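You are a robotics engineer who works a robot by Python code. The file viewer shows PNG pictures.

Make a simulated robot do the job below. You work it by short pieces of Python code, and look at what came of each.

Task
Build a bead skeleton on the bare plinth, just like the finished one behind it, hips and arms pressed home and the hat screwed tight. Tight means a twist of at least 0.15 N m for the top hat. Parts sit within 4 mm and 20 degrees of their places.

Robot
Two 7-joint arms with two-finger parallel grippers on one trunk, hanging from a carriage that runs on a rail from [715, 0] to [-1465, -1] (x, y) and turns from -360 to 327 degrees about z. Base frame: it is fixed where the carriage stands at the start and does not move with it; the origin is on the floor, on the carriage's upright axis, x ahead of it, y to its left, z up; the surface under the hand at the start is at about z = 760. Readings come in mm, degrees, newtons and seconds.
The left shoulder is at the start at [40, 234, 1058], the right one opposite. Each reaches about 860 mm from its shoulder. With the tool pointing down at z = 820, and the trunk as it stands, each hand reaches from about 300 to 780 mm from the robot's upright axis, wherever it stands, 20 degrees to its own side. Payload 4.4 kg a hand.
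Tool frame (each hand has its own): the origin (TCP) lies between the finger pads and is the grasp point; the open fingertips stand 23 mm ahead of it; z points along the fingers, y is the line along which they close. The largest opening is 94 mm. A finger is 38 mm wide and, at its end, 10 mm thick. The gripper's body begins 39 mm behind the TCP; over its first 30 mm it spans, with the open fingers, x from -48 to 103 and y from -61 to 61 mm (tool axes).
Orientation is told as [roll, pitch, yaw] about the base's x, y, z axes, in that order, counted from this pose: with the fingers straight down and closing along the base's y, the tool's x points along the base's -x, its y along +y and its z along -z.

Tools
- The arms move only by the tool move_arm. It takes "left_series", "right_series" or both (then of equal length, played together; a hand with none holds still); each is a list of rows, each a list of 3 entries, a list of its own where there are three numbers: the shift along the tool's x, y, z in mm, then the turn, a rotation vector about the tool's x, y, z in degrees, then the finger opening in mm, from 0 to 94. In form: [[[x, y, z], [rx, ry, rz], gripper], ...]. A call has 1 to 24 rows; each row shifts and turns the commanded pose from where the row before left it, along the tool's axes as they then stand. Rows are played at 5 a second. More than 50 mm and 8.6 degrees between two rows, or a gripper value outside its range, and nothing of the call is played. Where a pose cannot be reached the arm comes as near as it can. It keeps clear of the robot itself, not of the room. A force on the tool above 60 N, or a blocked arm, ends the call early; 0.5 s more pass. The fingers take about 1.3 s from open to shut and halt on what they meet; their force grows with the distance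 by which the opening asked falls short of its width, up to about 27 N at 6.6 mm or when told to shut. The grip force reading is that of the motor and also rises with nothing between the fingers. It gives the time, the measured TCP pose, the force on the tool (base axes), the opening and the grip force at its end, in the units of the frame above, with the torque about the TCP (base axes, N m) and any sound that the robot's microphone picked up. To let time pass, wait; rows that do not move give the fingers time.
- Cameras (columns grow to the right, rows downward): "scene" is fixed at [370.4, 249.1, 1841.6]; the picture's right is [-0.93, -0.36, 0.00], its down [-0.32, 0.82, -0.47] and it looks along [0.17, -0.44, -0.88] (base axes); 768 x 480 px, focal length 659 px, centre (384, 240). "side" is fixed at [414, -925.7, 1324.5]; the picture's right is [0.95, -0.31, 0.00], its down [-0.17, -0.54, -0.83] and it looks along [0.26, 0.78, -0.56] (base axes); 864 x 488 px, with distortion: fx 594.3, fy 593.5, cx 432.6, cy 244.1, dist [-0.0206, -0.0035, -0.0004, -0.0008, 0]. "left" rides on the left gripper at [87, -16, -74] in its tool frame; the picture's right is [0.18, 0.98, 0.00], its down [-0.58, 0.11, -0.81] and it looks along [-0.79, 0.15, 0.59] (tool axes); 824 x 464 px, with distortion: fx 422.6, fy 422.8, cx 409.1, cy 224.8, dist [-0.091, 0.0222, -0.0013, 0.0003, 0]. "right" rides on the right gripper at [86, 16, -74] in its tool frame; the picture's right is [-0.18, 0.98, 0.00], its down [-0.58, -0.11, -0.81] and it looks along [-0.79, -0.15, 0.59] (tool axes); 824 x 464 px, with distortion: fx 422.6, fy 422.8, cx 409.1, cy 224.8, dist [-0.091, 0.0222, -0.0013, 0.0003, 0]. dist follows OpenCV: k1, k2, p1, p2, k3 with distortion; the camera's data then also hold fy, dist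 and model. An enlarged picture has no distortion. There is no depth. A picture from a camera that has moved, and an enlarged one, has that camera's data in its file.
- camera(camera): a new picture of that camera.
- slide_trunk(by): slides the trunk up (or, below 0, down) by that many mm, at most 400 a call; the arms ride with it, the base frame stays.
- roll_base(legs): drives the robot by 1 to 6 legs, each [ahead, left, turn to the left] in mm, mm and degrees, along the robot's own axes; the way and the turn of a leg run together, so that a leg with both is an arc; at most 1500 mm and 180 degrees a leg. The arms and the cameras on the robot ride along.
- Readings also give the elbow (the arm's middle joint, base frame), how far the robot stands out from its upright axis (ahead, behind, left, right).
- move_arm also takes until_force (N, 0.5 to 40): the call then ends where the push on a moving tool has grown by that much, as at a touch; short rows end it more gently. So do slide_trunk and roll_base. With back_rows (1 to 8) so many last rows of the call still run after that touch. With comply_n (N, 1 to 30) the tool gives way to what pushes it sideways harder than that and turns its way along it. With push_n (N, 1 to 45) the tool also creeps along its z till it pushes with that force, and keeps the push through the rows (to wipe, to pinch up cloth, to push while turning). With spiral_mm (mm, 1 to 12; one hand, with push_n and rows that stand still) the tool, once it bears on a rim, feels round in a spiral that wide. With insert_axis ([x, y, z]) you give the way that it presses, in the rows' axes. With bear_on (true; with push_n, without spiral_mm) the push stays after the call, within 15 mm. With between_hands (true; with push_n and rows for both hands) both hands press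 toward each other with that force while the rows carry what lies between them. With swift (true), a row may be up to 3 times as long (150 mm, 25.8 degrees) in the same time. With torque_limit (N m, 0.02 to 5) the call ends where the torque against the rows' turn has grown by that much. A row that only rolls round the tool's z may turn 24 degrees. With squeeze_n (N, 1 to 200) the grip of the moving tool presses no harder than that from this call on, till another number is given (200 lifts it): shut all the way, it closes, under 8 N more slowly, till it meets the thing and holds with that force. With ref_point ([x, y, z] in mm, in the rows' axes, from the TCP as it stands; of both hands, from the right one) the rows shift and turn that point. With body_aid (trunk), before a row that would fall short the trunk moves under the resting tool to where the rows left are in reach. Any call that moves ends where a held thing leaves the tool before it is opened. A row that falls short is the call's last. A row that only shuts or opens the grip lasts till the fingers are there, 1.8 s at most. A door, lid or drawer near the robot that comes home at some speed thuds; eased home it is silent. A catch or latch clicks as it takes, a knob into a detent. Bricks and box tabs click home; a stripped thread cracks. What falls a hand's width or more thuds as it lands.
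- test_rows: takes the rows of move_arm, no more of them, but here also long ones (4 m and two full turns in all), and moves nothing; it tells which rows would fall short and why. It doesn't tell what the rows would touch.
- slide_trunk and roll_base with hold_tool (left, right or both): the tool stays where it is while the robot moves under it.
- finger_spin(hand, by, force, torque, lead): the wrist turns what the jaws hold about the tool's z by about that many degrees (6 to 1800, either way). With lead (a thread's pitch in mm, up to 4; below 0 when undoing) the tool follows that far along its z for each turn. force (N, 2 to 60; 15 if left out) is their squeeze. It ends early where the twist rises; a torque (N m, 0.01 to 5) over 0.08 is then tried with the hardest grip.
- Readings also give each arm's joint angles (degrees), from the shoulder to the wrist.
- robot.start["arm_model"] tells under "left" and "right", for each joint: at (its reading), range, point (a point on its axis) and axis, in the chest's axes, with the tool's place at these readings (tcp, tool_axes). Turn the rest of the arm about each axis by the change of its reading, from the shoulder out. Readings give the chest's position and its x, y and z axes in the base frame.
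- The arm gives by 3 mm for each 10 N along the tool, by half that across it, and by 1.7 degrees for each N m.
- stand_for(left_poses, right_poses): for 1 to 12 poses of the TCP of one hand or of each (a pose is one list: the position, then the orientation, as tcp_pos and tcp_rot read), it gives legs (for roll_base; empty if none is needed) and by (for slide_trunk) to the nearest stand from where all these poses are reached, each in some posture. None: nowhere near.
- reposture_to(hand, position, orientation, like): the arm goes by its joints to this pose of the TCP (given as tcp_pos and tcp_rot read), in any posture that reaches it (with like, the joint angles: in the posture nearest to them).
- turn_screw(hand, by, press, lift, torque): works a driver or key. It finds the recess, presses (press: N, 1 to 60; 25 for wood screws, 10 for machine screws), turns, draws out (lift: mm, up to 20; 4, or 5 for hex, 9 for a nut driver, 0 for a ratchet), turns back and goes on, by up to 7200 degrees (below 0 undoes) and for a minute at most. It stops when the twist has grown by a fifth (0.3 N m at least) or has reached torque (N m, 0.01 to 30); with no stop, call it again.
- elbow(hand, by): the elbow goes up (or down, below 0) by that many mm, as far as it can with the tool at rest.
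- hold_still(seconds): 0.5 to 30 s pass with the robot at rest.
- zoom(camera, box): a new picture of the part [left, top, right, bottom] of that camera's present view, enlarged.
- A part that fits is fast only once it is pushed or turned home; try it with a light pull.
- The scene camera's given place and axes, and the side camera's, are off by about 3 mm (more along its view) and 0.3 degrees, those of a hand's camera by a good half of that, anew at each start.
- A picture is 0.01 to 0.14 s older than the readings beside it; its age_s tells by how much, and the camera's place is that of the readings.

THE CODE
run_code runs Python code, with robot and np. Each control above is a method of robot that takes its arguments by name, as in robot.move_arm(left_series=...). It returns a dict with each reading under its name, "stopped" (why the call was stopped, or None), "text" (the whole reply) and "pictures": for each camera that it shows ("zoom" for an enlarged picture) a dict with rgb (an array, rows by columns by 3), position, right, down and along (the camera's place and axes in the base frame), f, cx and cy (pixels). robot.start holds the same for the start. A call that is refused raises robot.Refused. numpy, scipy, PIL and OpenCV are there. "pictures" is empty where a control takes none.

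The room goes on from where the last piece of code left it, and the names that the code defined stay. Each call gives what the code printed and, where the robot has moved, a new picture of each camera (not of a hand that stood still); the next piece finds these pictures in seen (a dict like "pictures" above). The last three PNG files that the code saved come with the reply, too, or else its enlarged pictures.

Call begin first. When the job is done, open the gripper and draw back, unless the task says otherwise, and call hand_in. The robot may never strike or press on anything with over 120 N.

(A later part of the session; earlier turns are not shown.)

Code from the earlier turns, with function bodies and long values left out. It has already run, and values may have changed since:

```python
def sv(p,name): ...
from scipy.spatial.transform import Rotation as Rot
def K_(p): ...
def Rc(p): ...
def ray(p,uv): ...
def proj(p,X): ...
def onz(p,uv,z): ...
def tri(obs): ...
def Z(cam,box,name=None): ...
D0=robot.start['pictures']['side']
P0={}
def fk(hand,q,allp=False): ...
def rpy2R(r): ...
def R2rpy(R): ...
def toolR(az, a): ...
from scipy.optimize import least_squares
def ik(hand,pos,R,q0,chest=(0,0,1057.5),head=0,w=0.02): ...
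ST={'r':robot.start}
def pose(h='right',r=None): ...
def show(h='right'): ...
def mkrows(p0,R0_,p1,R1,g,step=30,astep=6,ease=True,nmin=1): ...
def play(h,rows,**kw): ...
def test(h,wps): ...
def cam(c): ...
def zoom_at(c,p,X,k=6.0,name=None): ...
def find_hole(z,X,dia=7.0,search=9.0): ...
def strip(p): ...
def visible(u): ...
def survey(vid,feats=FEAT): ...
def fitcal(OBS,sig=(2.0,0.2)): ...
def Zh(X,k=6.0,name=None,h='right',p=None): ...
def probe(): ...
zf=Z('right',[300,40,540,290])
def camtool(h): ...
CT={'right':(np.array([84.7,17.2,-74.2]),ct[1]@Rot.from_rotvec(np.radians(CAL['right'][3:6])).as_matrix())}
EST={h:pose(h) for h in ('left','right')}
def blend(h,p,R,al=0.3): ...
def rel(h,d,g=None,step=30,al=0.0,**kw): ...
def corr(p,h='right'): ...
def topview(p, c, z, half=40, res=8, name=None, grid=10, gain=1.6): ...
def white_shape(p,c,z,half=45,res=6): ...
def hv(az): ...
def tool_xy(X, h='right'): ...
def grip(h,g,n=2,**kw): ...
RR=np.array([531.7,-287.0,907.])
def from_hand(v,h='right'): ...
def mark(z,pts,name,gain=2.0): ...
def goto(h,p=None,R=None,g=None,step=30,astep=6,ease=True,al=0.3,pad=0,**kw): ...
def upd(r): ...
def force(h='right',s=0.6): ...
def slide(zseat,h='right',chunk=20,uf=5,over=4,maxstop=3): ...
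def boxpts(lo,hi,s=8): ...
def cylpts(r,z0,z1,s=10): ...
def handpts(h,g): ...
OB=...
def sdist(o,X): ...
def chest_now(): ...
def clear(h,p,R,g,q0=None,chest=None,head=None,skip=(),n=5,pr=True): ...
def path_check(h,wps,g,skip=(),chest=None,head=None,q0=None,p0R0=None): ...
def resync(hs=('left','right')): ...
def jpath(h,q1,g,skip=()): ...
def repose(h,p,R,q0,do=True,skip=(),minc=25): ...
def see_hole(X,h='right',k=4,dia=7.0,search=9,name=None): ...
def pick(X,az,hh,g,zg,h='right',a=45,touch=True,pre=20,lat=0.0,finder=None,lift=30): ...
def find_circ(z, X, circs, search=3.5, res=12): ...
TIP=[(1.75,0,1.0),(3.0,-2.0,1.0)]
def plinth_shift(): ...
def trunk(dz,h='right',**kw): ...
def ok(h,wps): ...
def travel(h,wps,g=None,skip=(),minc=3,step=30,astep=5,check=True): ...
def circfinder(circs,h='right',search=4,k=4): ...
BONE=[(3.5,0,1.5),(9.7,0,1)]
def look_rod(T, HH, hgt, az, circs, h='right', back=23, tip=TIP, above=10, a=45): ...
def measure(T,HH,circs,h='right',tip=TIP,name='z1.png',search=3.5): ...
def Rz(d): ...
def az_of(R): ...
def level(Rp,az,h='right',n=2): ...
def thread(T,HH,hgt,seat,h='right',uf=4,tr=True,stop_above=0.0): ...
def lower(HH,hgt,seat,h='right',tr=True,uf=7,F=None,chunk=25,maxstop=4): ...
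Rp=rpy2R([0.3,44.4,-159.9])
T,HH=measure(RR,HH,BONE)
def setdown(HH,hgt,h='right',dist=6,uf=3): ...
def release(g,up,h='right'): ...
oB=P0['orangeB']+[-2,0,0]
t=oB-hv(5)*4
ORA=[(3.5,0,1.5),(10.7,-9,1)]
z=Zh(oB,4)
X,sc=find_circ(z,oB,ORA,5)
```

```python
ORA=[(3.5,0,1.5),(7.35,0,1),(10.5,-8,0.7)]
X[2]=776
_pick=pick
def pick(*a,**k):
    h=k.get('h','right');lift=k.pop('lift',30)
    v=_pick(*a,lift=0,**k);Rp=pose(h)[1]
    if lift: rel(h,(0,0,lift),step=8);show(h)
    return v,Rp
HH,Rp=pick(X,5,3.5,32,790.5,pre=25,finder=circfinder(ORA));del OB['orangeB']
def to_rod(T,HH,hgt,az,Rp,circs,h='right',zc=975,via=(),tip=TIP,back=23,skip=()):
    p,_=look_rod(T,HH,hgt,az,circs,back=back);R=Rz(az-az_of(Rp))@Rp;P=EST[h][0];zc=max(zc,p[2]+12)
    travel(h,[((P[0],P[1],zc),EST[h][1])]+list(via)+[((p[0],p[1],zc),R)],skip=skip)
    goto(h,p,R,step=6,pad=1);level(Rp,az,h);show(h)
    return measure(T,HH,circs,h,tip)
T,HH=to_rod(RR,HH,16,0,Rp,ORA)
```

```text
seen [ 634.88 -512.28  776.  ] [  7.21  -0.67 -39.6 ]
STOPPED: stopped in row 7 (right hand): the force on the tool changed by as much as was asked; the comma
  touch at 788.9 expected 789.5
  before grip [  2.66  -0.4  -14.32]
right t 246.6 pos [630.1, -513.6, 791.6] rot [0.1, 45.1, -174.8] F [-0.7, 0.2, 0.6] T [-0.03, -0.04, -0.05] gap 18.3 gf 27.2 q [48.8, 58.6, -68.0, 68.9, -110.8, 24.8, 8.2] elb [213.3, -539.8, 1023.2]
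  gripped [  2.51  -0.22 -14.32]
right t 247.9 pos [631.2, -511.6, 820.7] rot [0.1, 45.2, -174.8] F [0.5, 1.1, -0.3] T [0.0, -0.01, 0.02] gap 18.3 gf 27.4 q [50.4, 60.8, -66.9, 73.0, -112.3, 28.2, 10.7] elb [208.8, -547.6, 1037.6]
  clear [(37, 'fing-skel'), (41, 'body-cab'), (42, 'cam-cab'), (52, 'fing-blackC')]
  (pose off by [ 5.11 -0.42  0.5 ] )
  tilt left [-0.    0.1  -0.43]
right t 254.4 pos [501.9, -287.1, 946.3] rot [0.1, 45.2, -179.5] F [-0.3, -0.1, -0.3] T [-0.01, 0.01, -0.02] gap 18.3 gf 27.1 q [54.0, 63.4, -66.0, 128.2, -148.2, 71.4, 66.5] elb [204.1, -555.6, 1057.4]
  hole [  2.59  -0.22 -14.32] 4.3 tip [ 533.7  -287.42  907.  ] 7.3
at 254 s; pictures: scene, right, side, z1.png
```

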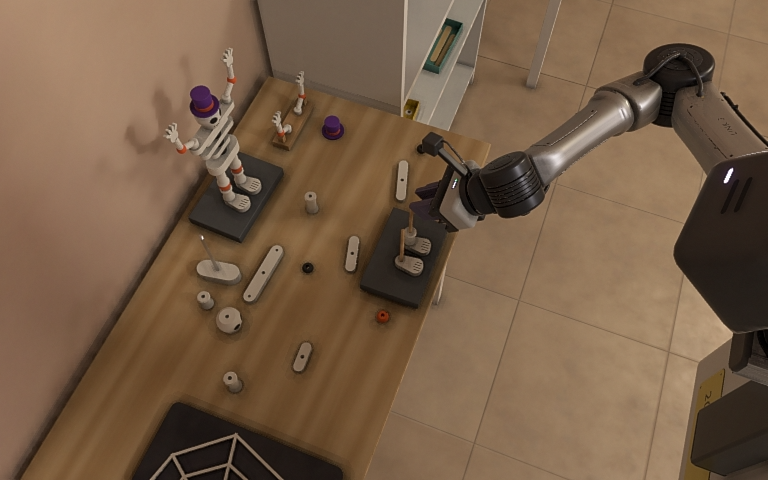

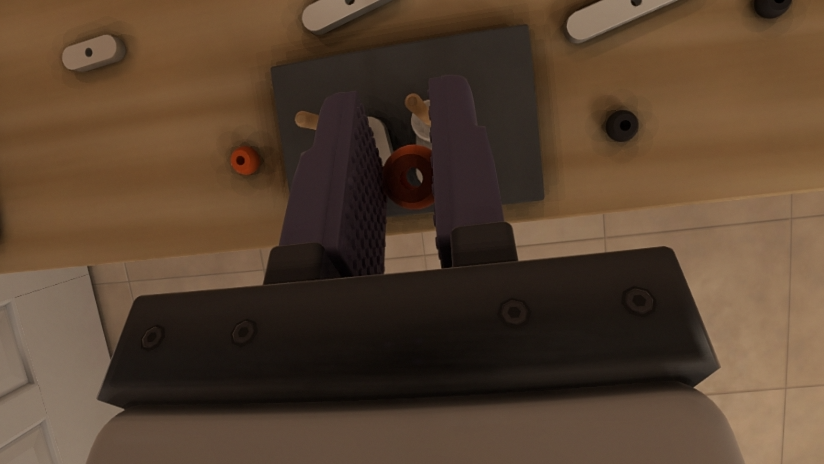

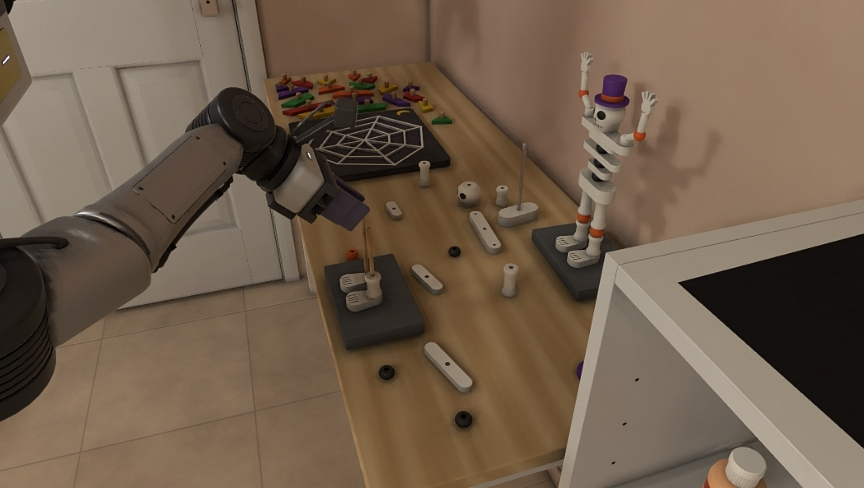

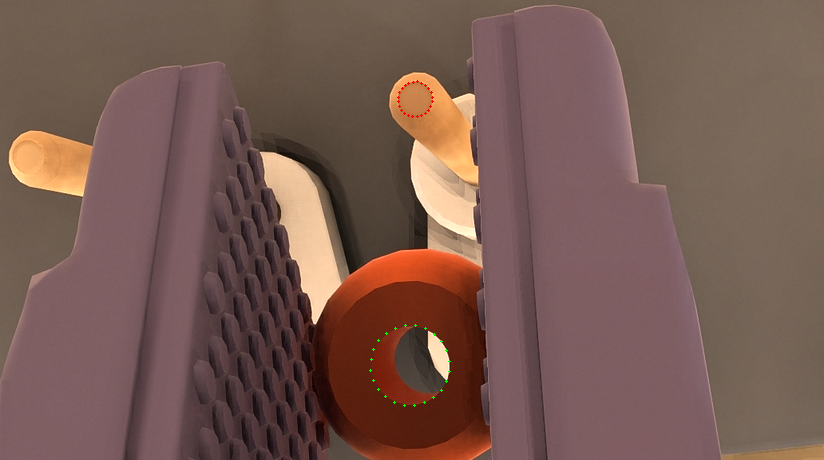

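```python
def finish(T,HH,hgt,seat,g,h='right',tol=3):
    z0=EST[h][0][2]
    thread(T,HH,hgt,seat,h)
    st,zb=setdown(HH,hgt,h)
    if not st or abs(zb-seat)>tol: raise RuntimeError('seat not as expected')
    return zb
c0=ST['r']['chest position'][2]
zb=finish(T,HH,16,830,26)
release(26,1160-ST['r']['chest position'][2]);rel('right',(0,0,975-EST['right'][0][2]),step=15)
zoom_at('side',D0,[525,-275,820],5,'z2.png')
tB=P0['thighB'].copy();tB[2]=808
t=tB-hv(0)*5
for az in (0,20,40,60):
    t=tB-hv(az)*5;print(az,test('right',[((t[0],t[1],975),toolR(az,45)),((t[0],t[1],789),toolR(az,45))]));clear('right',(t[0],t[1],790.5),toolR(az,45),32,skip=('thighB',))
```

```text
bottom 898.0 [-0.53 -0.33 -0.03]
  bottom 873.0 [ 529.1 -287.4  902.8] [-0.02  0.   -0.13]
  bottom 848.0 [ 529.4 -287.4  878.7] [-0.06 -0.15  0.22]
  bottom 831.5 [ 528.6 -287.5  861.6] [ 0.34 -0.12 -0.03]
STOPPED: stopped in row 5 (right hand): the force on the tool changed by as much as was asked; the comma
  set down, bottom at 831.0 True
right t 275.2 pos [528.9, -287.1, 923.6] rot [0.0, 45.2, -179.6] F [-0.3, 0.6, 0.7] T [0.0, -0.01, 0.04] gap 25.4 gf 0.1 q [52.7, 60.4, -66.6, 121.8, -150.0, 68.0, 64.8] elb [212.3, -542.8, 1043.5]
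0 every row is in reach
  q [  56.   34.  -70.   63. -144.   40.   43.] err 0.0 elb [ 317. -418.  988.] [(-19, 'fore', 'skel'), (7, 'wrist', 'skel'), (26, 'body', 'ribM'), (33, 'body', 'table'), (55, 'fing', 'ribM')]
20 every row is in reach
  q [  55.   34.  -64.   58. -116.   34.   -1.] err 0.0 elb [ 311. -423.  983.] [(13, 'fore', 'skel'), (26, 'wrist', 'skel'), (33, 'body', 'table'), (37, 'body', 'ribM'), (51, 'fing', 'ribM')]
40 every row is in reach
  q [  51.   27.  -42.   46. -101.   49.  -48.] err 0.1 elb [ 318. -389.  962.] [(33, 'body', 'table'), (34, 'fore', 'skel'), (41, 'body', 'ribM'), (50, 'cam', 'model'), (51, 'fing', 'mplinth')]
60 every row is in reach
  q [  62.   17.  -27.   13. -100.   66.  -88.] err 0.7 elb [ 373. -330. 1018.] [(33, 'body', 'table'), (37, 'fore', 'skel'), (52, 'cam', 'model'), (52, 'fing', 'mplinth'), (59, 'body', 'ribL')]
at 277 s; pictures: scene, right, left, side, z2.png
```

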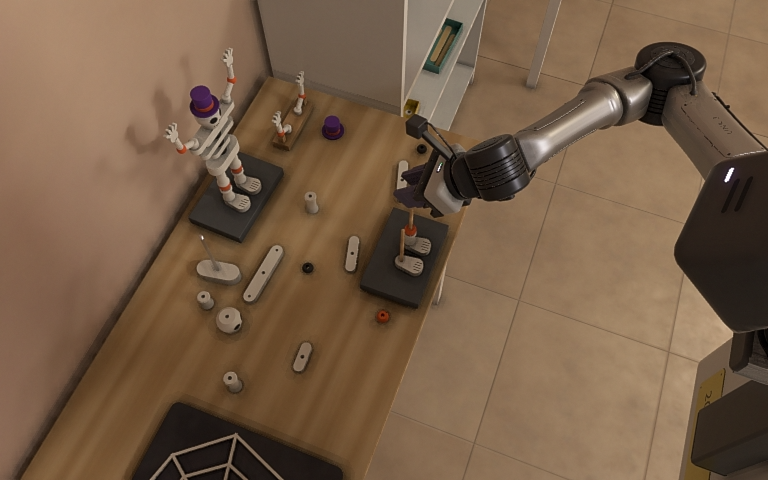

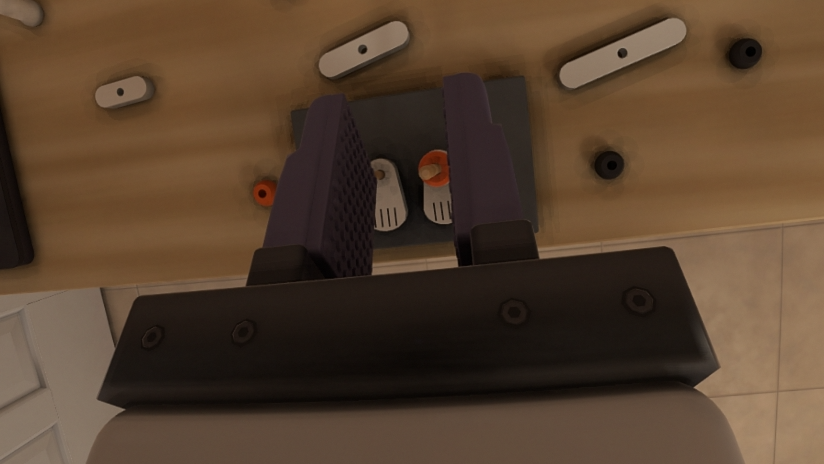

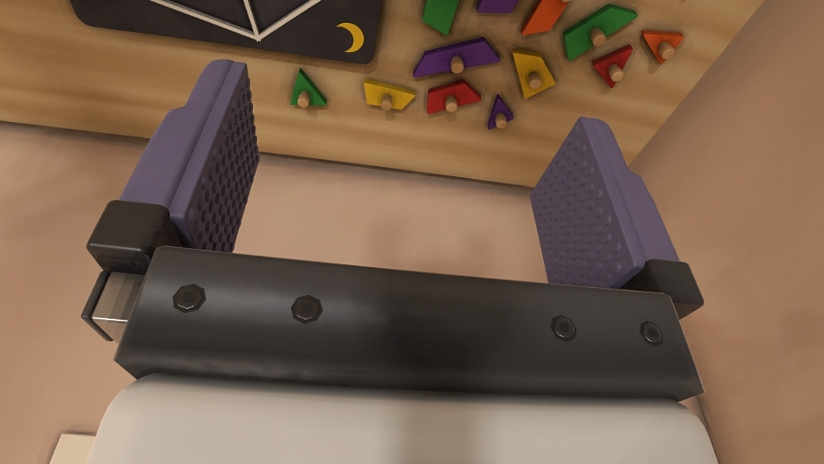

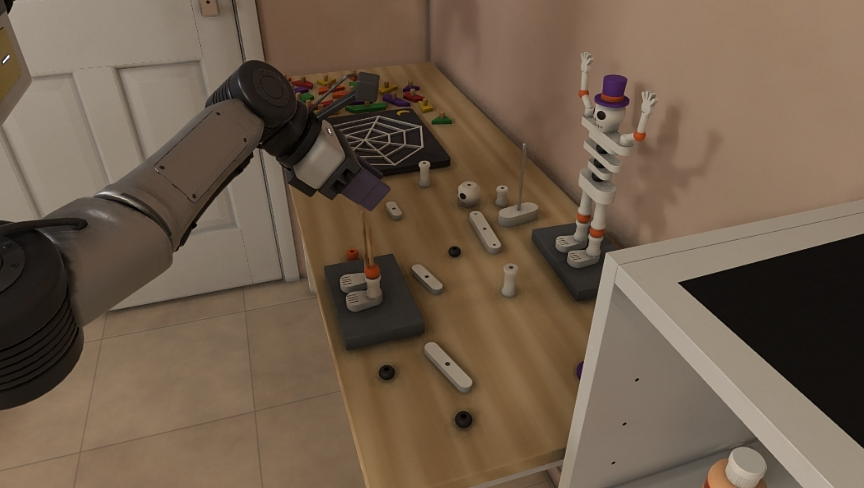

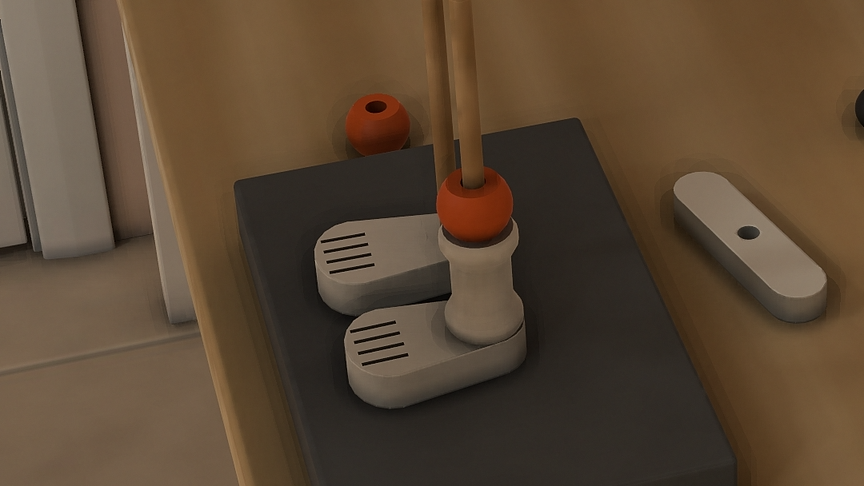

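```python
def roll(dx,turn=0):
    r=upd(robot.roll_base(legs=[[float(dx),0,float(turn)]]));resync();print('  base',r['robot x, y, heading'],r['chest position'])
travel('right',[((600,-330,985),toolR(50,45))])
roll(100)
t=tB-hv(55)*5
ok('right',[((t[0],t[1],985),toolR(55,45)),((t[0],t[1],789),toolR(55,45))])
travel('right',[((t[0],t[1],985),toolR(55,45)),((t[0],t[1],885),toolR(55,45))],g=50);show()
clear('right',(t[0],t[1],790.5),toolR(55,45),32,skip=('thighB',))
z=Zh(tB,4);X,sc=find_circ(z,tB,BONE,5);print(X,sc)
mark(z,[(X,7,(0,255,0)),(X,19.4,(255,0,0))],'z1.png',1.4)
```

```text
clear [(39, 'fing-skel'), (80, 'body-skel'), (140, 'wrist-skel'), (150, 'fing-feet')]
  base [106.2, -0.3, 0.0] [101.9, -0.6, 1159.0]
  clear [(48, 'fing-thighB'), (51, 'cam-model'), (61, 'fing-model'), (72, 'body-model')]
right t 283.1 pos [728.1, -307.1, 880.8] rot [-0.2, 45.2, -125.3] F [0.2, 0.2, -0.3] T [0.0, 0.0, 0.02] gap 49.6 gf 0.0 q [56.3, 52.7, -64.2, 82.3, -81.5, 47.7, -40.7] elb [358.2, -513.5, 1032.0]
  q [ 49.  47. -64.  72. -79.  43. -52.] err 0.0 elb [ 360. -490.  990.] [(33, 'body', 'table'), (51, 'cam', 'model'), (52, 'fing', 'mplinth'), (54, 'body', 'ribM'), (57, 'body', 'ribL')]
[ 732.88 -303.22  808.  ] 9.85414981842041
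at 283 s; pictures: scene, right, left, side, z1.png
```

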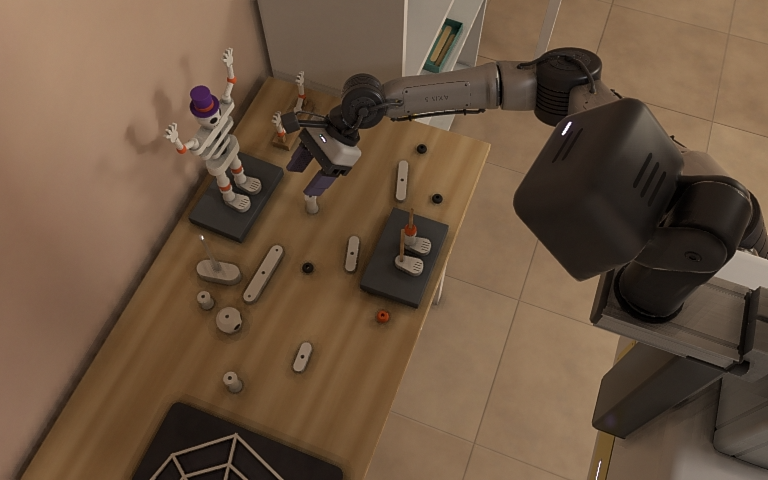

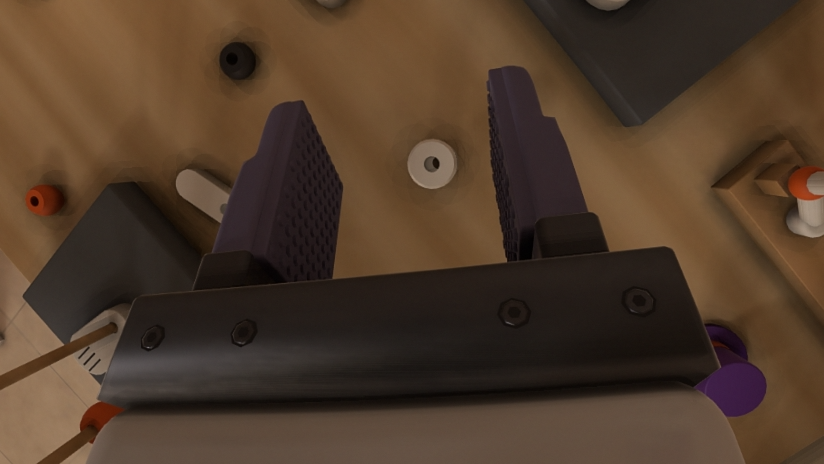

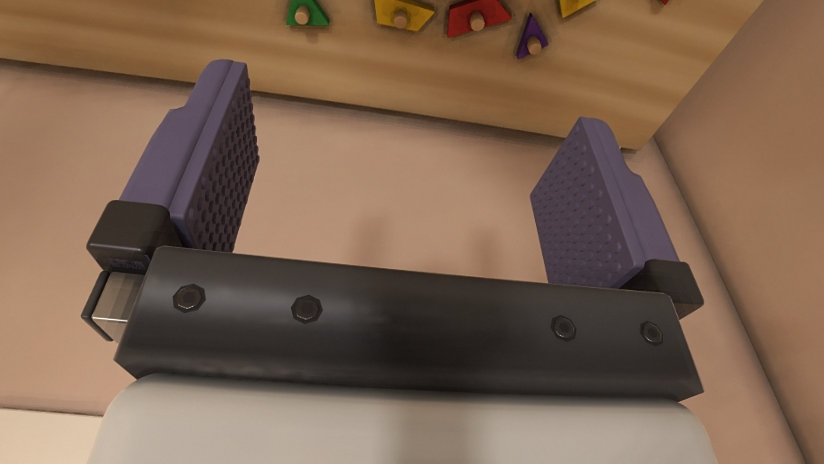

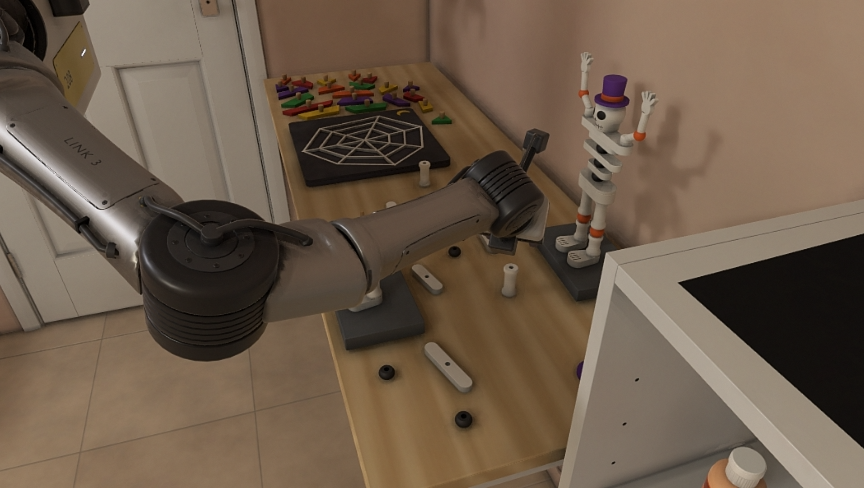

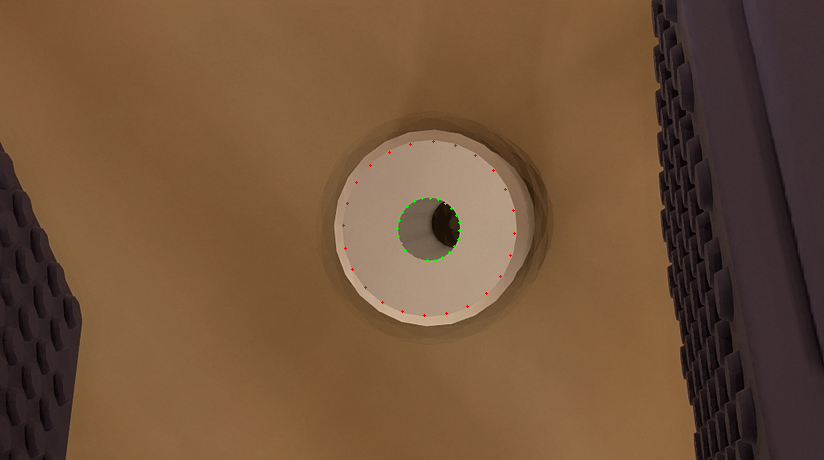

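```python
HH,Rp=pick(X,55,5,33,790.5,pre=55,finder=circfinder(BONE));del OB['thighB']
P=EST['right'][0]
travel('right',[((P[0],P[1],985),EST['right'][1]),((640,-320,985),Rz(25-az_of(Rp))@Rp)])
roll(-100)
T,HH=to_rod(RR,HH,48,0,Rp,BONE,zc=985)
```

```text
seen [ 732.55 -303.22  808.  ] [  4.59   0.27 -37.76]
STOPPED: stopped in row 8 (right hand): the force on the tool changed by as much as was asked; the comma
  touch at 789.7 expected 789.5
  before grip [ 5.07  0.05 17.44]
right t 293.8 pos [730.1, -307.3, 790.6] rot [0.4, 44.9, -124.9] F [-0.7, -0.2, 0.2] T [0.0, 0.01, -0.01] gap 19.5 gf 27.0 q [49.3, 47.1, -63.7, 72.3, -79.5, 42.8, -51.7] elb [359.9, -491.3, 991.8]
  gripped [ 5.28 -0.11 17.44]
right t 295.1 pos [730.2, -307.1, 820.6] rot [0.5, 44.8, -124.9] F [0.2, 0.0, -0.2] T [-0.04, 0.02, -0.02] gap 19.5 gf 27.2 q [51.5, 49.2, -64.0, 76.2, -81.0, 44.2, -47.4] elb [359.1, -499.6, 1003.5]
  clear [(49, 'cam-model'), (71, 'body-model'), (80, 'fing-model'), (84, 'fing-mplinth')]
  base [2.1, -0.7, 0.3] [2.3, 0.0, 1159.1]
  clear [(47, 'fing-skel'), (92, 'body-skel'), (157, 'wrist-skel'), (158, 'fing-feet')]
  tilt left [ 0.07  0.1  -0.05]
right t 304.3 pos [503.0, -286.7, 948.1] rot [0.5, 45.0, -179.6] F [0.6, 0.6, -1.3] T [-0.01, -0.03, 0.0] gap 19.5 gf 26.8 q [53.3, 63.4, -64.9, 128.5, -148.0, 72.6, 66.4] elb [206.6, -556.5, 1053.6]
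  hole [ 5.28 -0.11 17.44] 5.9 tip [ 531.28 -287.25  907.  ] 10.3
at 304 s; pictures: scene, right, left, side, z1.png
```

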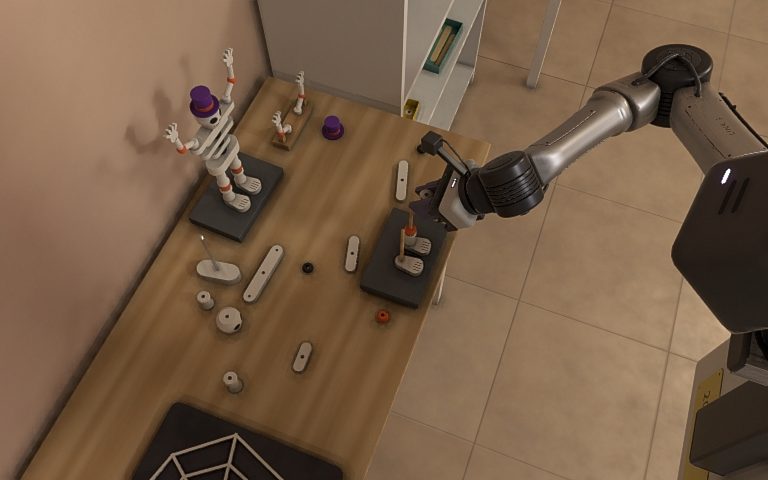

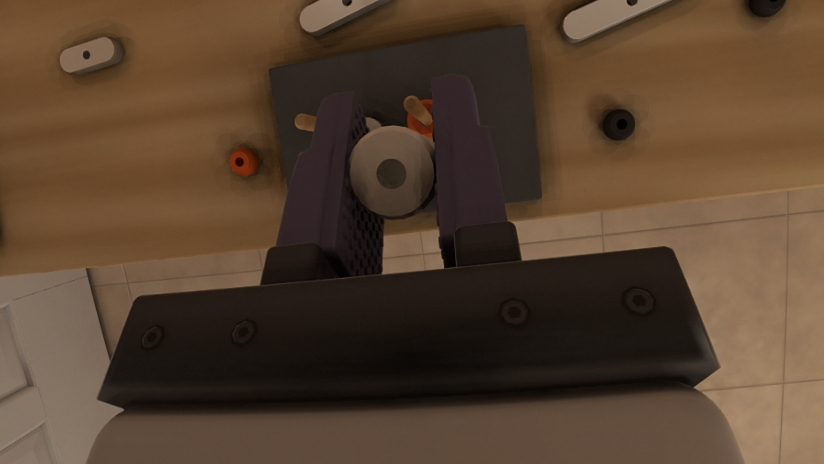

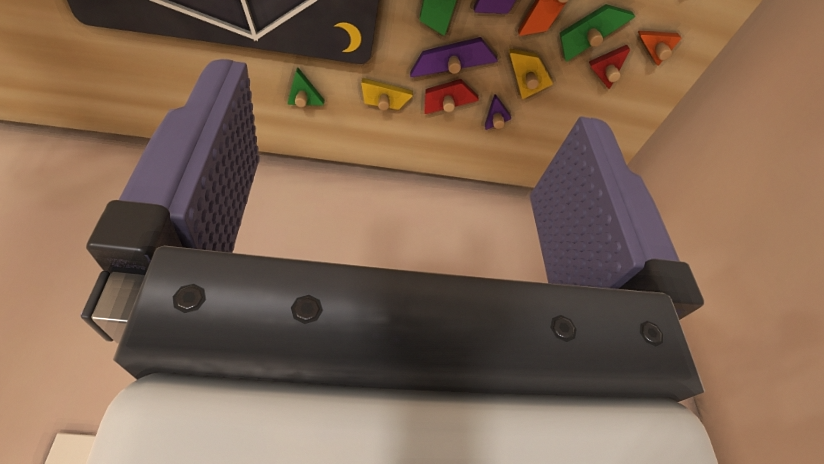

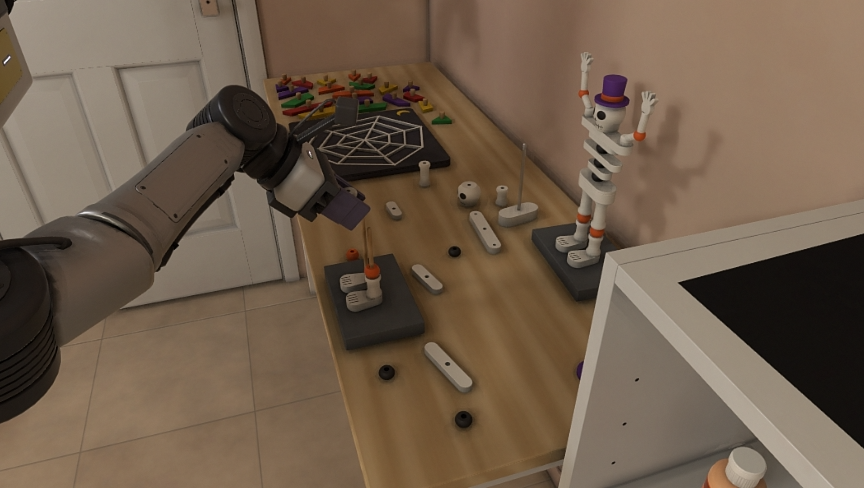

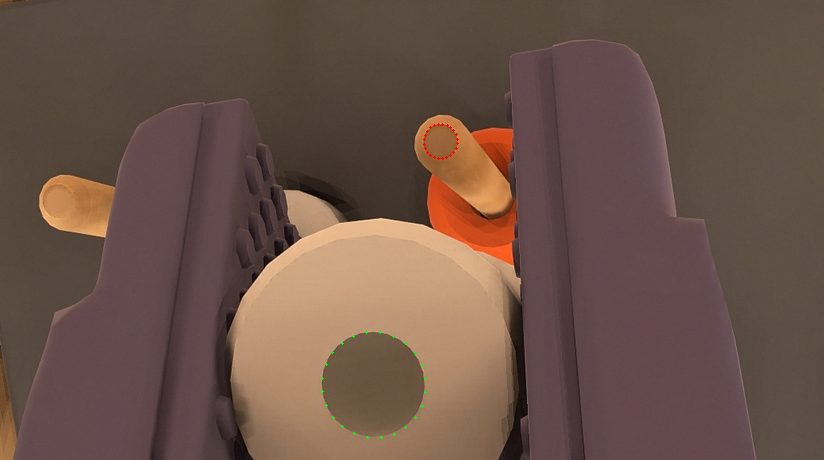

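```python
zb=finish(T,HH,48,846.5,27)
release(27,1160-ST['r']['chest position'][2]);rel('right',(0,0,985-EST['right'][0][2]),step=15)
zoom_at('side',D0,[525,-275,850],4,'z2.png')
```

```text
bottom 898.0 [ 0.24 -0.07 -0.03]
  bottom 873.0 [ 524.7 -287.5  903.8] [-0.28  0.29 -0.09]
  bottom 848.0 [ 525.4 -285.6  878.8] [ 0.08 -0.32  0.02]
STOPPED: stopped in row 5 (right hand): the force on the tool changed by as much as was asked; the comma
  set down, bottom at 844.3 True
right t 321.0 pos [525.7, -287.1, 925.1] rot [0.6, 45.0, -179.6] F [0.2, -0.5, 0.5] T [0.0, 0.0, -0.02] gap 26.3 gf 0.0 q [53.6, 61.1, -67.5, 123.0, -149.8, 69.1, 65.8] elb [217.0, -549.6, 1047.3]
at 323 s; pictures: scene, right, side, z2.png
```

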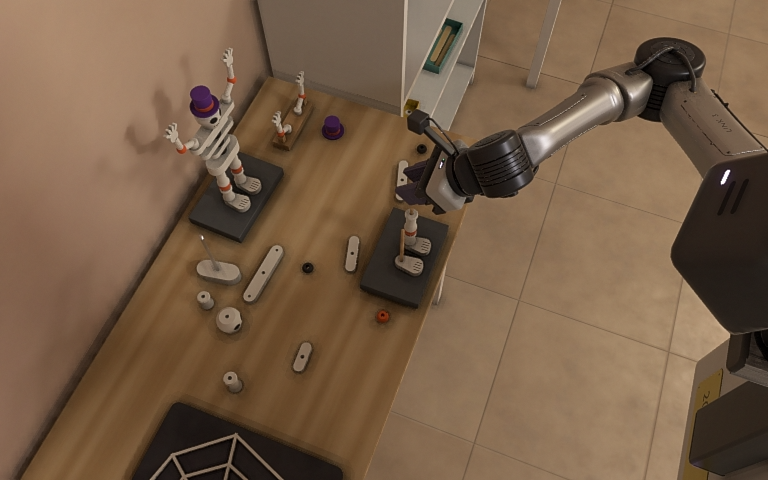

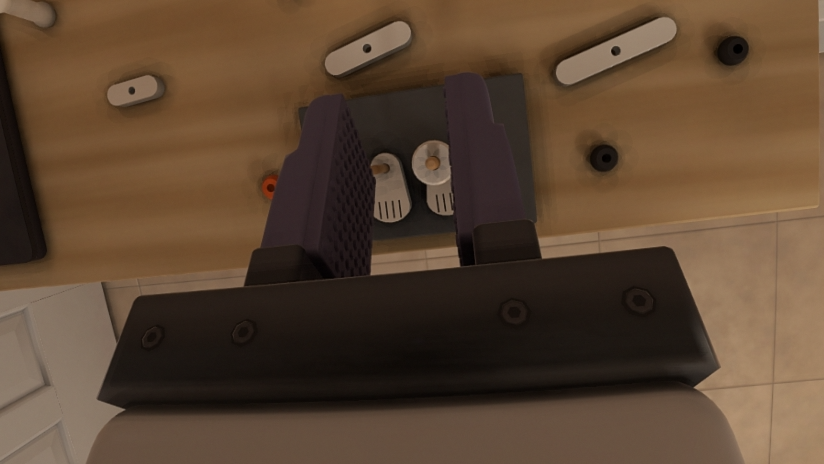

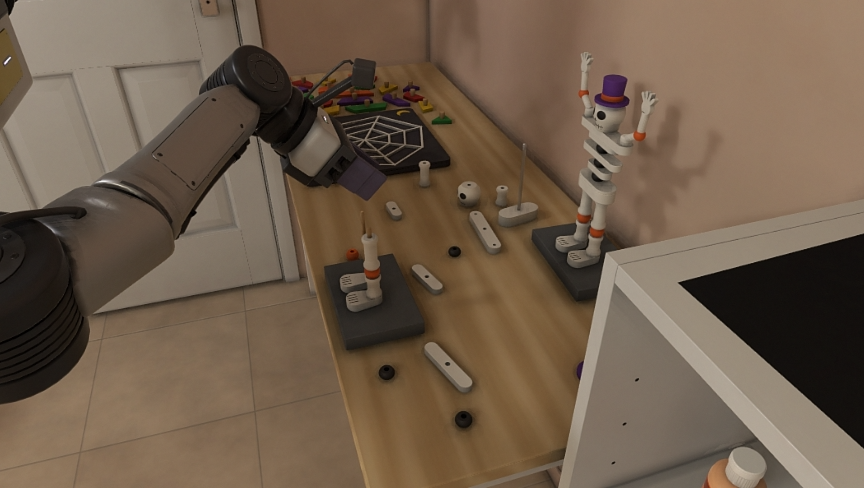

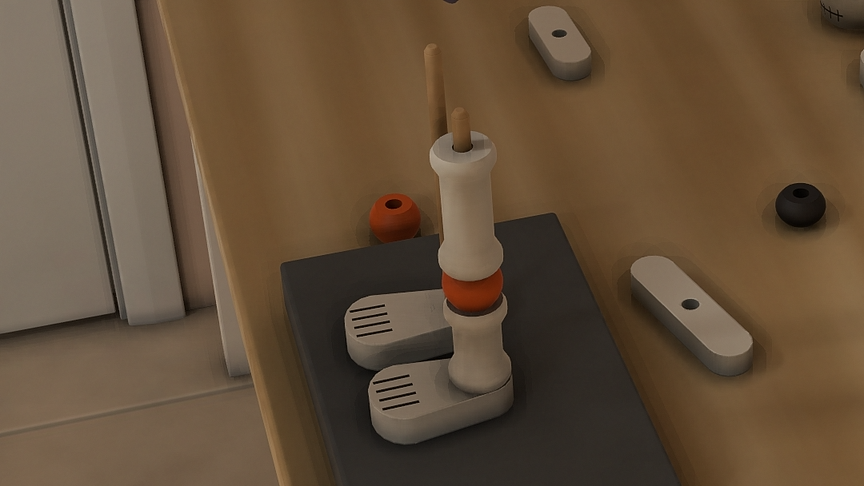

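```python
travel('right',[((500,-330,1060),toolR(10,45)),((400,-470,1110),toolR(20,45))],g=40);show()
resync(['left']);show('left')
for q0 in ([60,50,-70,100,-100,50,10],[100,50,-110,110,60,-60,-120]):
    print(q0);repose('left',(600,200,1080),toolR(-45,45),q0,do=False)
q,_,_=clear('left',(600,200,1080),toolR(-45,45),40,np.array([60,50,-70,100,-100,50,10.]))
ch=np.array([200,0,1160.])
path_check('left',[((750,100,1000),toolR(-85,45)),((825,-53,980),toolR(-85,45)),((825,-53,790),toolR(-85,45)),((825,-53,980),toolR(-85,45)),((531,-222,980),toolR(-90,45)),((531,-240,940),toolR(-90,45))],32,skip=('shinA',),chest=ch,head=0,q0=q,p0R0=(np.array([800,200,1080.]),toolR(-45,45)))
```

```text
clear [(66, 'fing-skel'), (114, 'body-skel'), (177, 'fing-feet'), (177, 'wrist-skel')]
right t 326.0 pos [400.8, -470.2, 1110.1] rot [-0.2, 45.0, -160.0] F [0.2, -0.3, 0.7] T [0.0, -0.02, 0.01] gap 40.7 gf 0.1 q [64.3, 106.2, -57.9, 125.7, -81.7, 46.7, 2.3] elb [-25.3, -603.6, 1209.0]
left t 326.0 pos [614.5, 424.9, 1099.0] rot [-0.1, 0.0, 0.2] F [-0.4, -0.1, -0.4] T [0.0, 0.01, -0.01] gap 93.8 gf 0.0 q [114.8, 47.7, -117.2, 69.2, 108.3, -88.3, 17.3] elb [294.7, 493.3, 1262.7]
[60, 50, -70, 100, -100, 50, 10]
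  q [  76.   50.  -65.  104. -100.   61.    7.] err 0.0 elb [ 297.  505. 1109.] [(274, 'fing', 'web'), (293, 'fing', 'thighA'), (294, 'fing', 'wall'), (298, 'cam', 'wall'), (303, 'elbow', 'web')]
  jpath [(163, 'fing-wall'), (219, 'body-wall'), (221, 'cam-wall'), (274, 'fing-web'), (280, 'wrist-wall')] mid [ 733.  260. 1212.] zmin 1080.0
[100, 50, -110, 110, 60, -60, -120]
  q [  98.   53.  -95.  104.   89.  -45. -172.] err 0.0 elb [ 290.  514. 1192.] [(274, 'fing', 'web'), (293, 'fing', 'thighA'), (294, 'fing', 'wall'), (298, 'cam', 'wall'), (307, 'body', 'web')]
  jpath [(239, 'fing-web'), (250, 'cam-wall'), (261, 'fing-wall'), (270, 'body-wall'), (280, 'wrist-wall')] mid [ 630.  317. 1064.] zmin 1063.0
  q [  76.   50.  -65.  104. -100.   61.    7.] err 0.0 elb [ 297.  505. 1109.] [(274, 'fing', 'web'), (293, 'fing', 'thighA'), (298, 'cam', 'wall'), (303, 'elbow', 'web'), (305, 'elbow', 'table')]
  [ 750.  100. 1000.] q [ 68.  40. -66.  99. -81.  63. -35.] err 0.0 [(112, 'cam-wall'), (129, 'fing-wall'), (133, 'body-wall'), (153, 'wrist-wall'), (164, 'fing-thighA')]
  [825. -53. 980.] q [ 72.  15. -70.  72. -86.  61. -37.] err 0.0 [(73, 'fing-spine'), (78, 'wrist-wall'), (83, 'body-wall'), (86, 'cam-model'), (88, 'cam-wall')]
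  [825. -53. 790.] q [ 58.   8. -71.  54. -86.  52. -58.] err 0.0 [(5, 'body-skull'), (6, 'fing-skull'), (11, 'fing-hips'), (21, 'cam-spine'), (32, 'fing-sh')]
  [825. -53. 980.] q [ 72.  15. -70.  72. -86.  61. -37.] err 0.0 [(14, 'fing-skull'), (35, 'fing-spine'), (37, 'body-skull'), (38, 'fing-hips'), (46, 'fing-sh')]
  [ 531. -222.  980.] q [  67.    0.  -81.  110. -122.   62.   17.] err 0.0 [(43, 'fing-skel'), (60, 'fing-spine'), (64, 'cam-model'), (76, 'fing-model'), (100, 'body-model')]
  [ 531. -240.  940.] q [  64.   -1.  -85.  106. -125.   58.   15.] err 0.0 [(5, 'fing-skel'), (57, 'body-skel'), (113, 'fing-feet'), (120, 'wrist-skel'), (127, 'fing-plinth')]
at 326 s; pictures: scene, right, side
```

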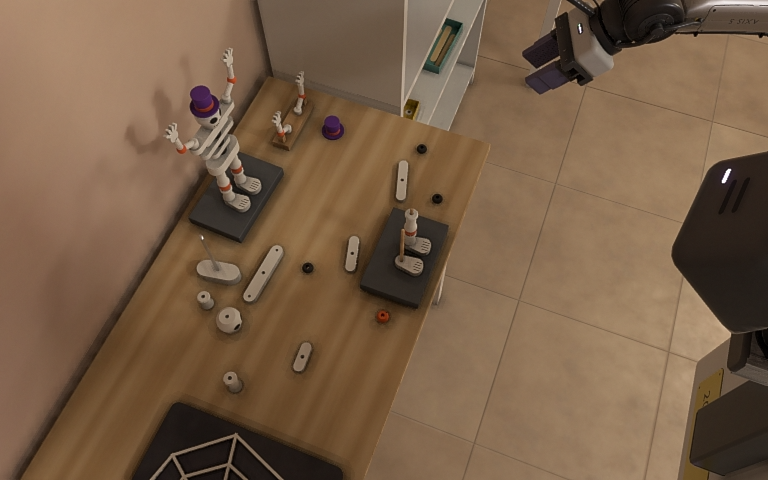

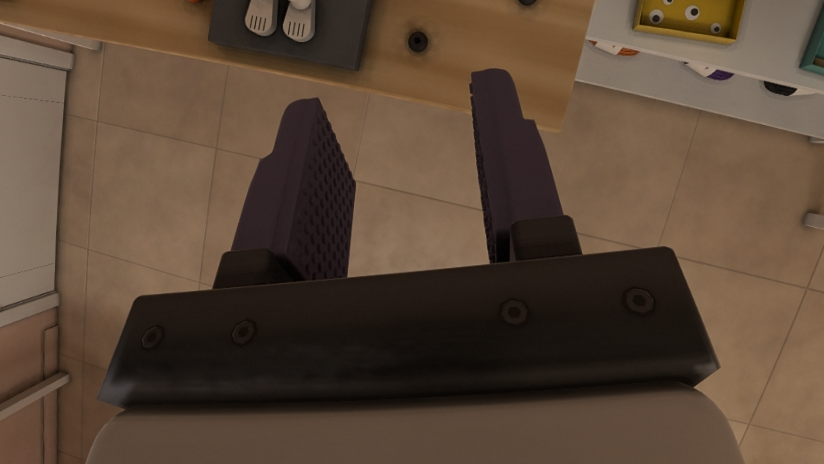

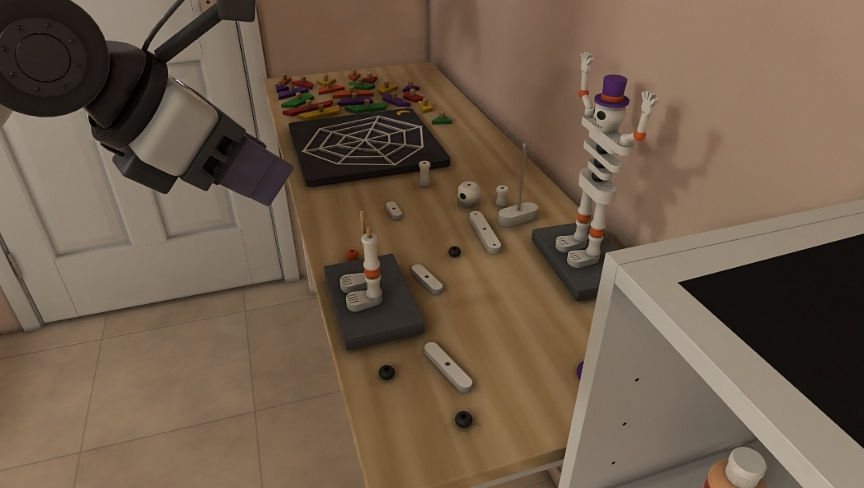

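```python
repose('left',(600,200,1080),toolR(-45,45),[76,50,-65,104,-100,61,7])
grip('left',0);show('left')
zl=Z('left',[280,40,520,290],'z1.png')
zlw=Z('left',[100,230,720,380],'z2.png');zrw=Z('right',[100,230,720,380],'z3.png')
print(camtool('left'))
```

```text
q [  76.   50.  -65.  104. -100.   61.    7.] err 0.0 elb [ 297.  505. 1109.] [(274, 'fing', 'web'), (293, 'fing', 'thighA'), (294, 'fing', 'wall'), (298, 'cam', 'wall'), (303, 'elbow', 'web')]
  jpath [(163, 'fing-wall'), (219, 'body-wall'), (221, 'cam-wall'), (274, 'fing-web'), (280, 'wrist-wall')] mid [ 733.  260. 1212.] zmin 1080.0
left t 331.4 pos [599.8, 200.8, 1080.8] rot [-0.1, 45.1, 134.9] F [0.5, -0.4, 0.9] T [0.02, -0.05, -0.01] gap 93.8 gf 0.1 q [76.4, 50.6, -65.7, 104.1, -99.9, 60.5, 6.3] elb [298.0, 506.4, 1111.8]
left t 333.1 pos [599.8, 201.0, 1080.7] rot [-0.1, 45.1, 134.7] F [-0.3, 0.0, 0.2] T [0.01, 0.03, -0.01] gap 0.1 gf 19.9 q [76.4, 50.6, -65.8, 104.1, -99.9, 60.5, 6.3] elb [298.0, 506.4, 1111.8]
(array([ 87.27, -16.23, -74.18]), array([[ 0.18, -0.58, -0.79],
       [ 0.98,  0.11,  0.15],
       [ 0.  , -0.81,  0.59]]))
at 333 s; pictures: scene, left, side, z1.png, z2.png, z3.png
```

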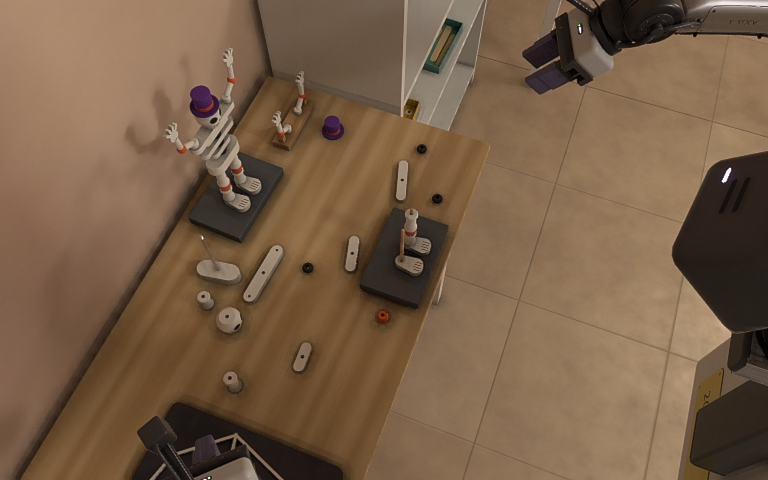

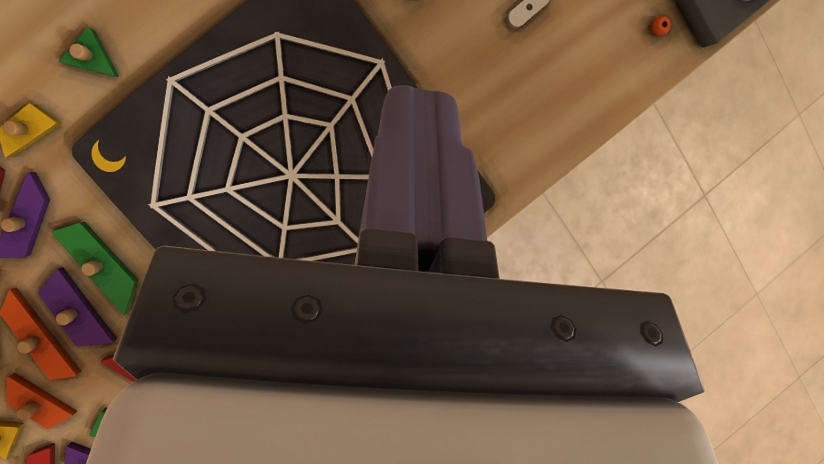

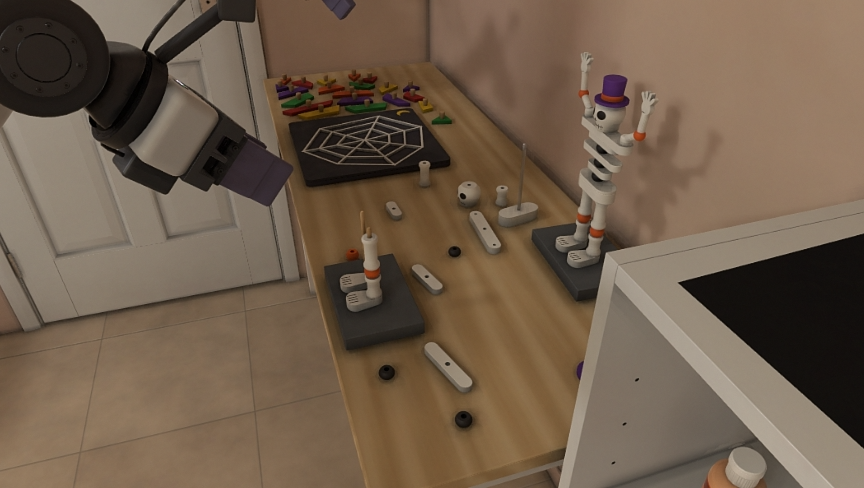

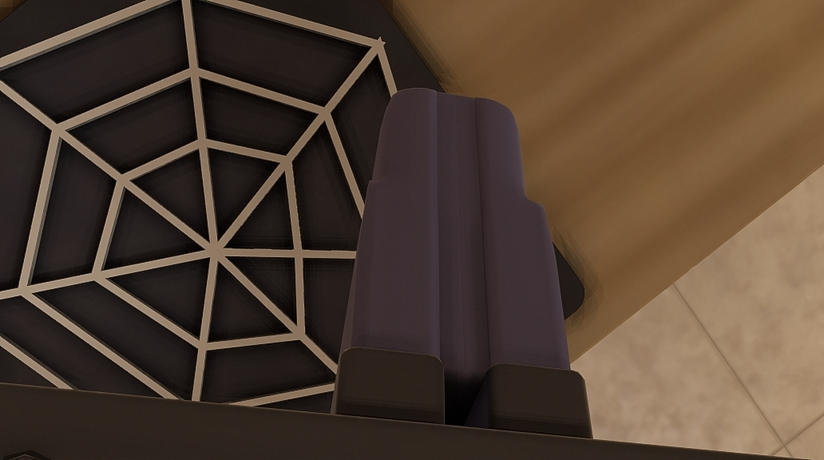

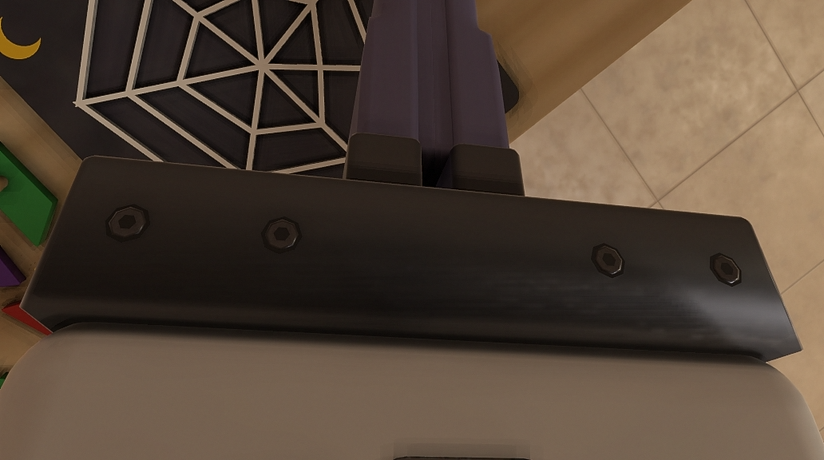

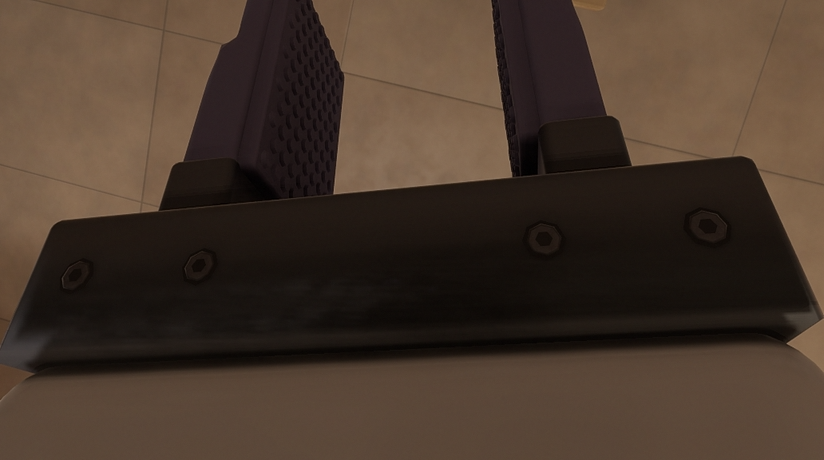

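```python
def intool(z,ct): 
    q=dict(z);q['position']=np.array(ct[0]);q['right'],q['down'],q['along']=ct[1].T;return q
def onx(z,uv,x0):
    o,v=ray(z,uv);return o+v*(x0-o[0])/v[0]
zr1=intool(zrw,CT['right']);zr2=intool(zf,CT['right'])
scr=[onx(zr1,u,25) for u in [(76,275),(199,266),(544,238),(707,227)]];print(np.array(scr))
fin=[onx(zr2,u,18) for u in [(340,89),(381,82),(289,190),(268,201),(451,175),(241,368),(468,345)]];print(np.array(fin))
mir=lambda P: np.array(P)*[1,-1,1]
ctl=camtool('left')
ob=[(zlw,(726,269),mir(scr[0])),(zlw,(608,260),mir(scr[1])),(zlw,(281,234),mir(scr[2])),(zlw,(127,222),mir(scr[3])),
    (zl,(477,98),mir(fin[0])),(zl,(436,91),mir(fin[1])),(zl,(526,198),mir(fin[2])),(zl,(545,207),mir(fin[3])),(zl,(368,182),mir(fin[4])),(zl,(571,370),mir(fin[5]))]
def res(x):
    ct=(ctl[0]+x[:3],ctl[1]@Rot.from_rotvec(np.radians(x[3:])).as_matrix())
    return np.r_[np.concatenate([proj(intool(z,ct),P)[0]-u for z,u,P in ob])/1.0,x[3:]/0.15,x[:3]/2.5]
s=least_squares(res,np.zeros(6));print(s.x,s.fun[:20])
CT['left']=(ctl[0]+s.x[:3],ctl[1]@Rot.from_rotvec(np.radians(s.x[3:])).as_matrix());print(CT['left'][0])
grip('left',60)
travel('left',[((520,120,1050),toolR(-60,45))]);roll(200)
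travel('left',[((690,-40,980),toolR(-80,45))]);show('left')
for k in ('ribS','skull','shinA','sh_a','sh_mid','ribM','thighA'):
    try: X,dd=see_hole(P0[k]+[0,0,1.0],'left',6);print(k,X,X-P0[k],round(dd,1))
    except Exception as e: print(k,e)
```

```text
[[ 25.   -39.78 -48.36]
 [ 25.   -21.87 -48.36]
 [ 25.    21.9  -48.03]
 [ 25.    39.79 -48.16]]
[[ 18.    -3.2   22.4 ]
 [ 18.     2.99  22.5 ]
 [ 18.    -9.33   1.98]
 [ 18.   -12.1    0.41]
 [ 18.    12.36   0.49]
 [ 18.   -12.56 -26.3 ]
 [ 18.    13.   -26.45]]
[ 0.39 -0.98 -2.05 -0.08  0.05  0.1 ] [ 0.44  0.87  0.66  0.85 -0.16 -0.87  0.25  0.24 -0.45  0.33  0.8   0.56 -0.88 -1.2   0.36  0.48  0.57  0.32 -1.38 -1.21]
[ 87.67 -17.2  -76.23]
  clear [(244, 'fing-web'), (267, 'fing-thighA'), (277, 'body-web'), (284, 'elbow-web')]
  base [192.9, 2.9, 0.3] [195.2, 0.6, 1158.9]
  clear [(128, 'fing-spine'), (145, 'cam-model'), (151, 'fing-skull'), (153, 'fing-model')]
left t 339.8 pos [689.9, -41.6, 977.5] rot [0.1, 45.0, 100.0] F [-0.5, -0.1, -0.2] T [0.01, -0.01, -0.01] gap 60.0 gf 0.1 q [68.6, 26.5, -74.5, 106.2, -102.8, 55.4, -5.7] elb [561.3, 374.3, 1039.1]
ribS [627.84 -26.04 771.46] [1.81 3.22 1.  ] 7.1
skull hole not seen
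shinA [827.54 -56.22 792.57] [2.08 1.24 1.  ] 7.8
sh_a hole not seen
sh_mid [ 757.7  -142.77  772.15] [1.66 2.19 1.  ] 7.7
ribM hole not seen
thighA hole not seen
at 340 s; pictures: scene, right, left, side, miss.png
```

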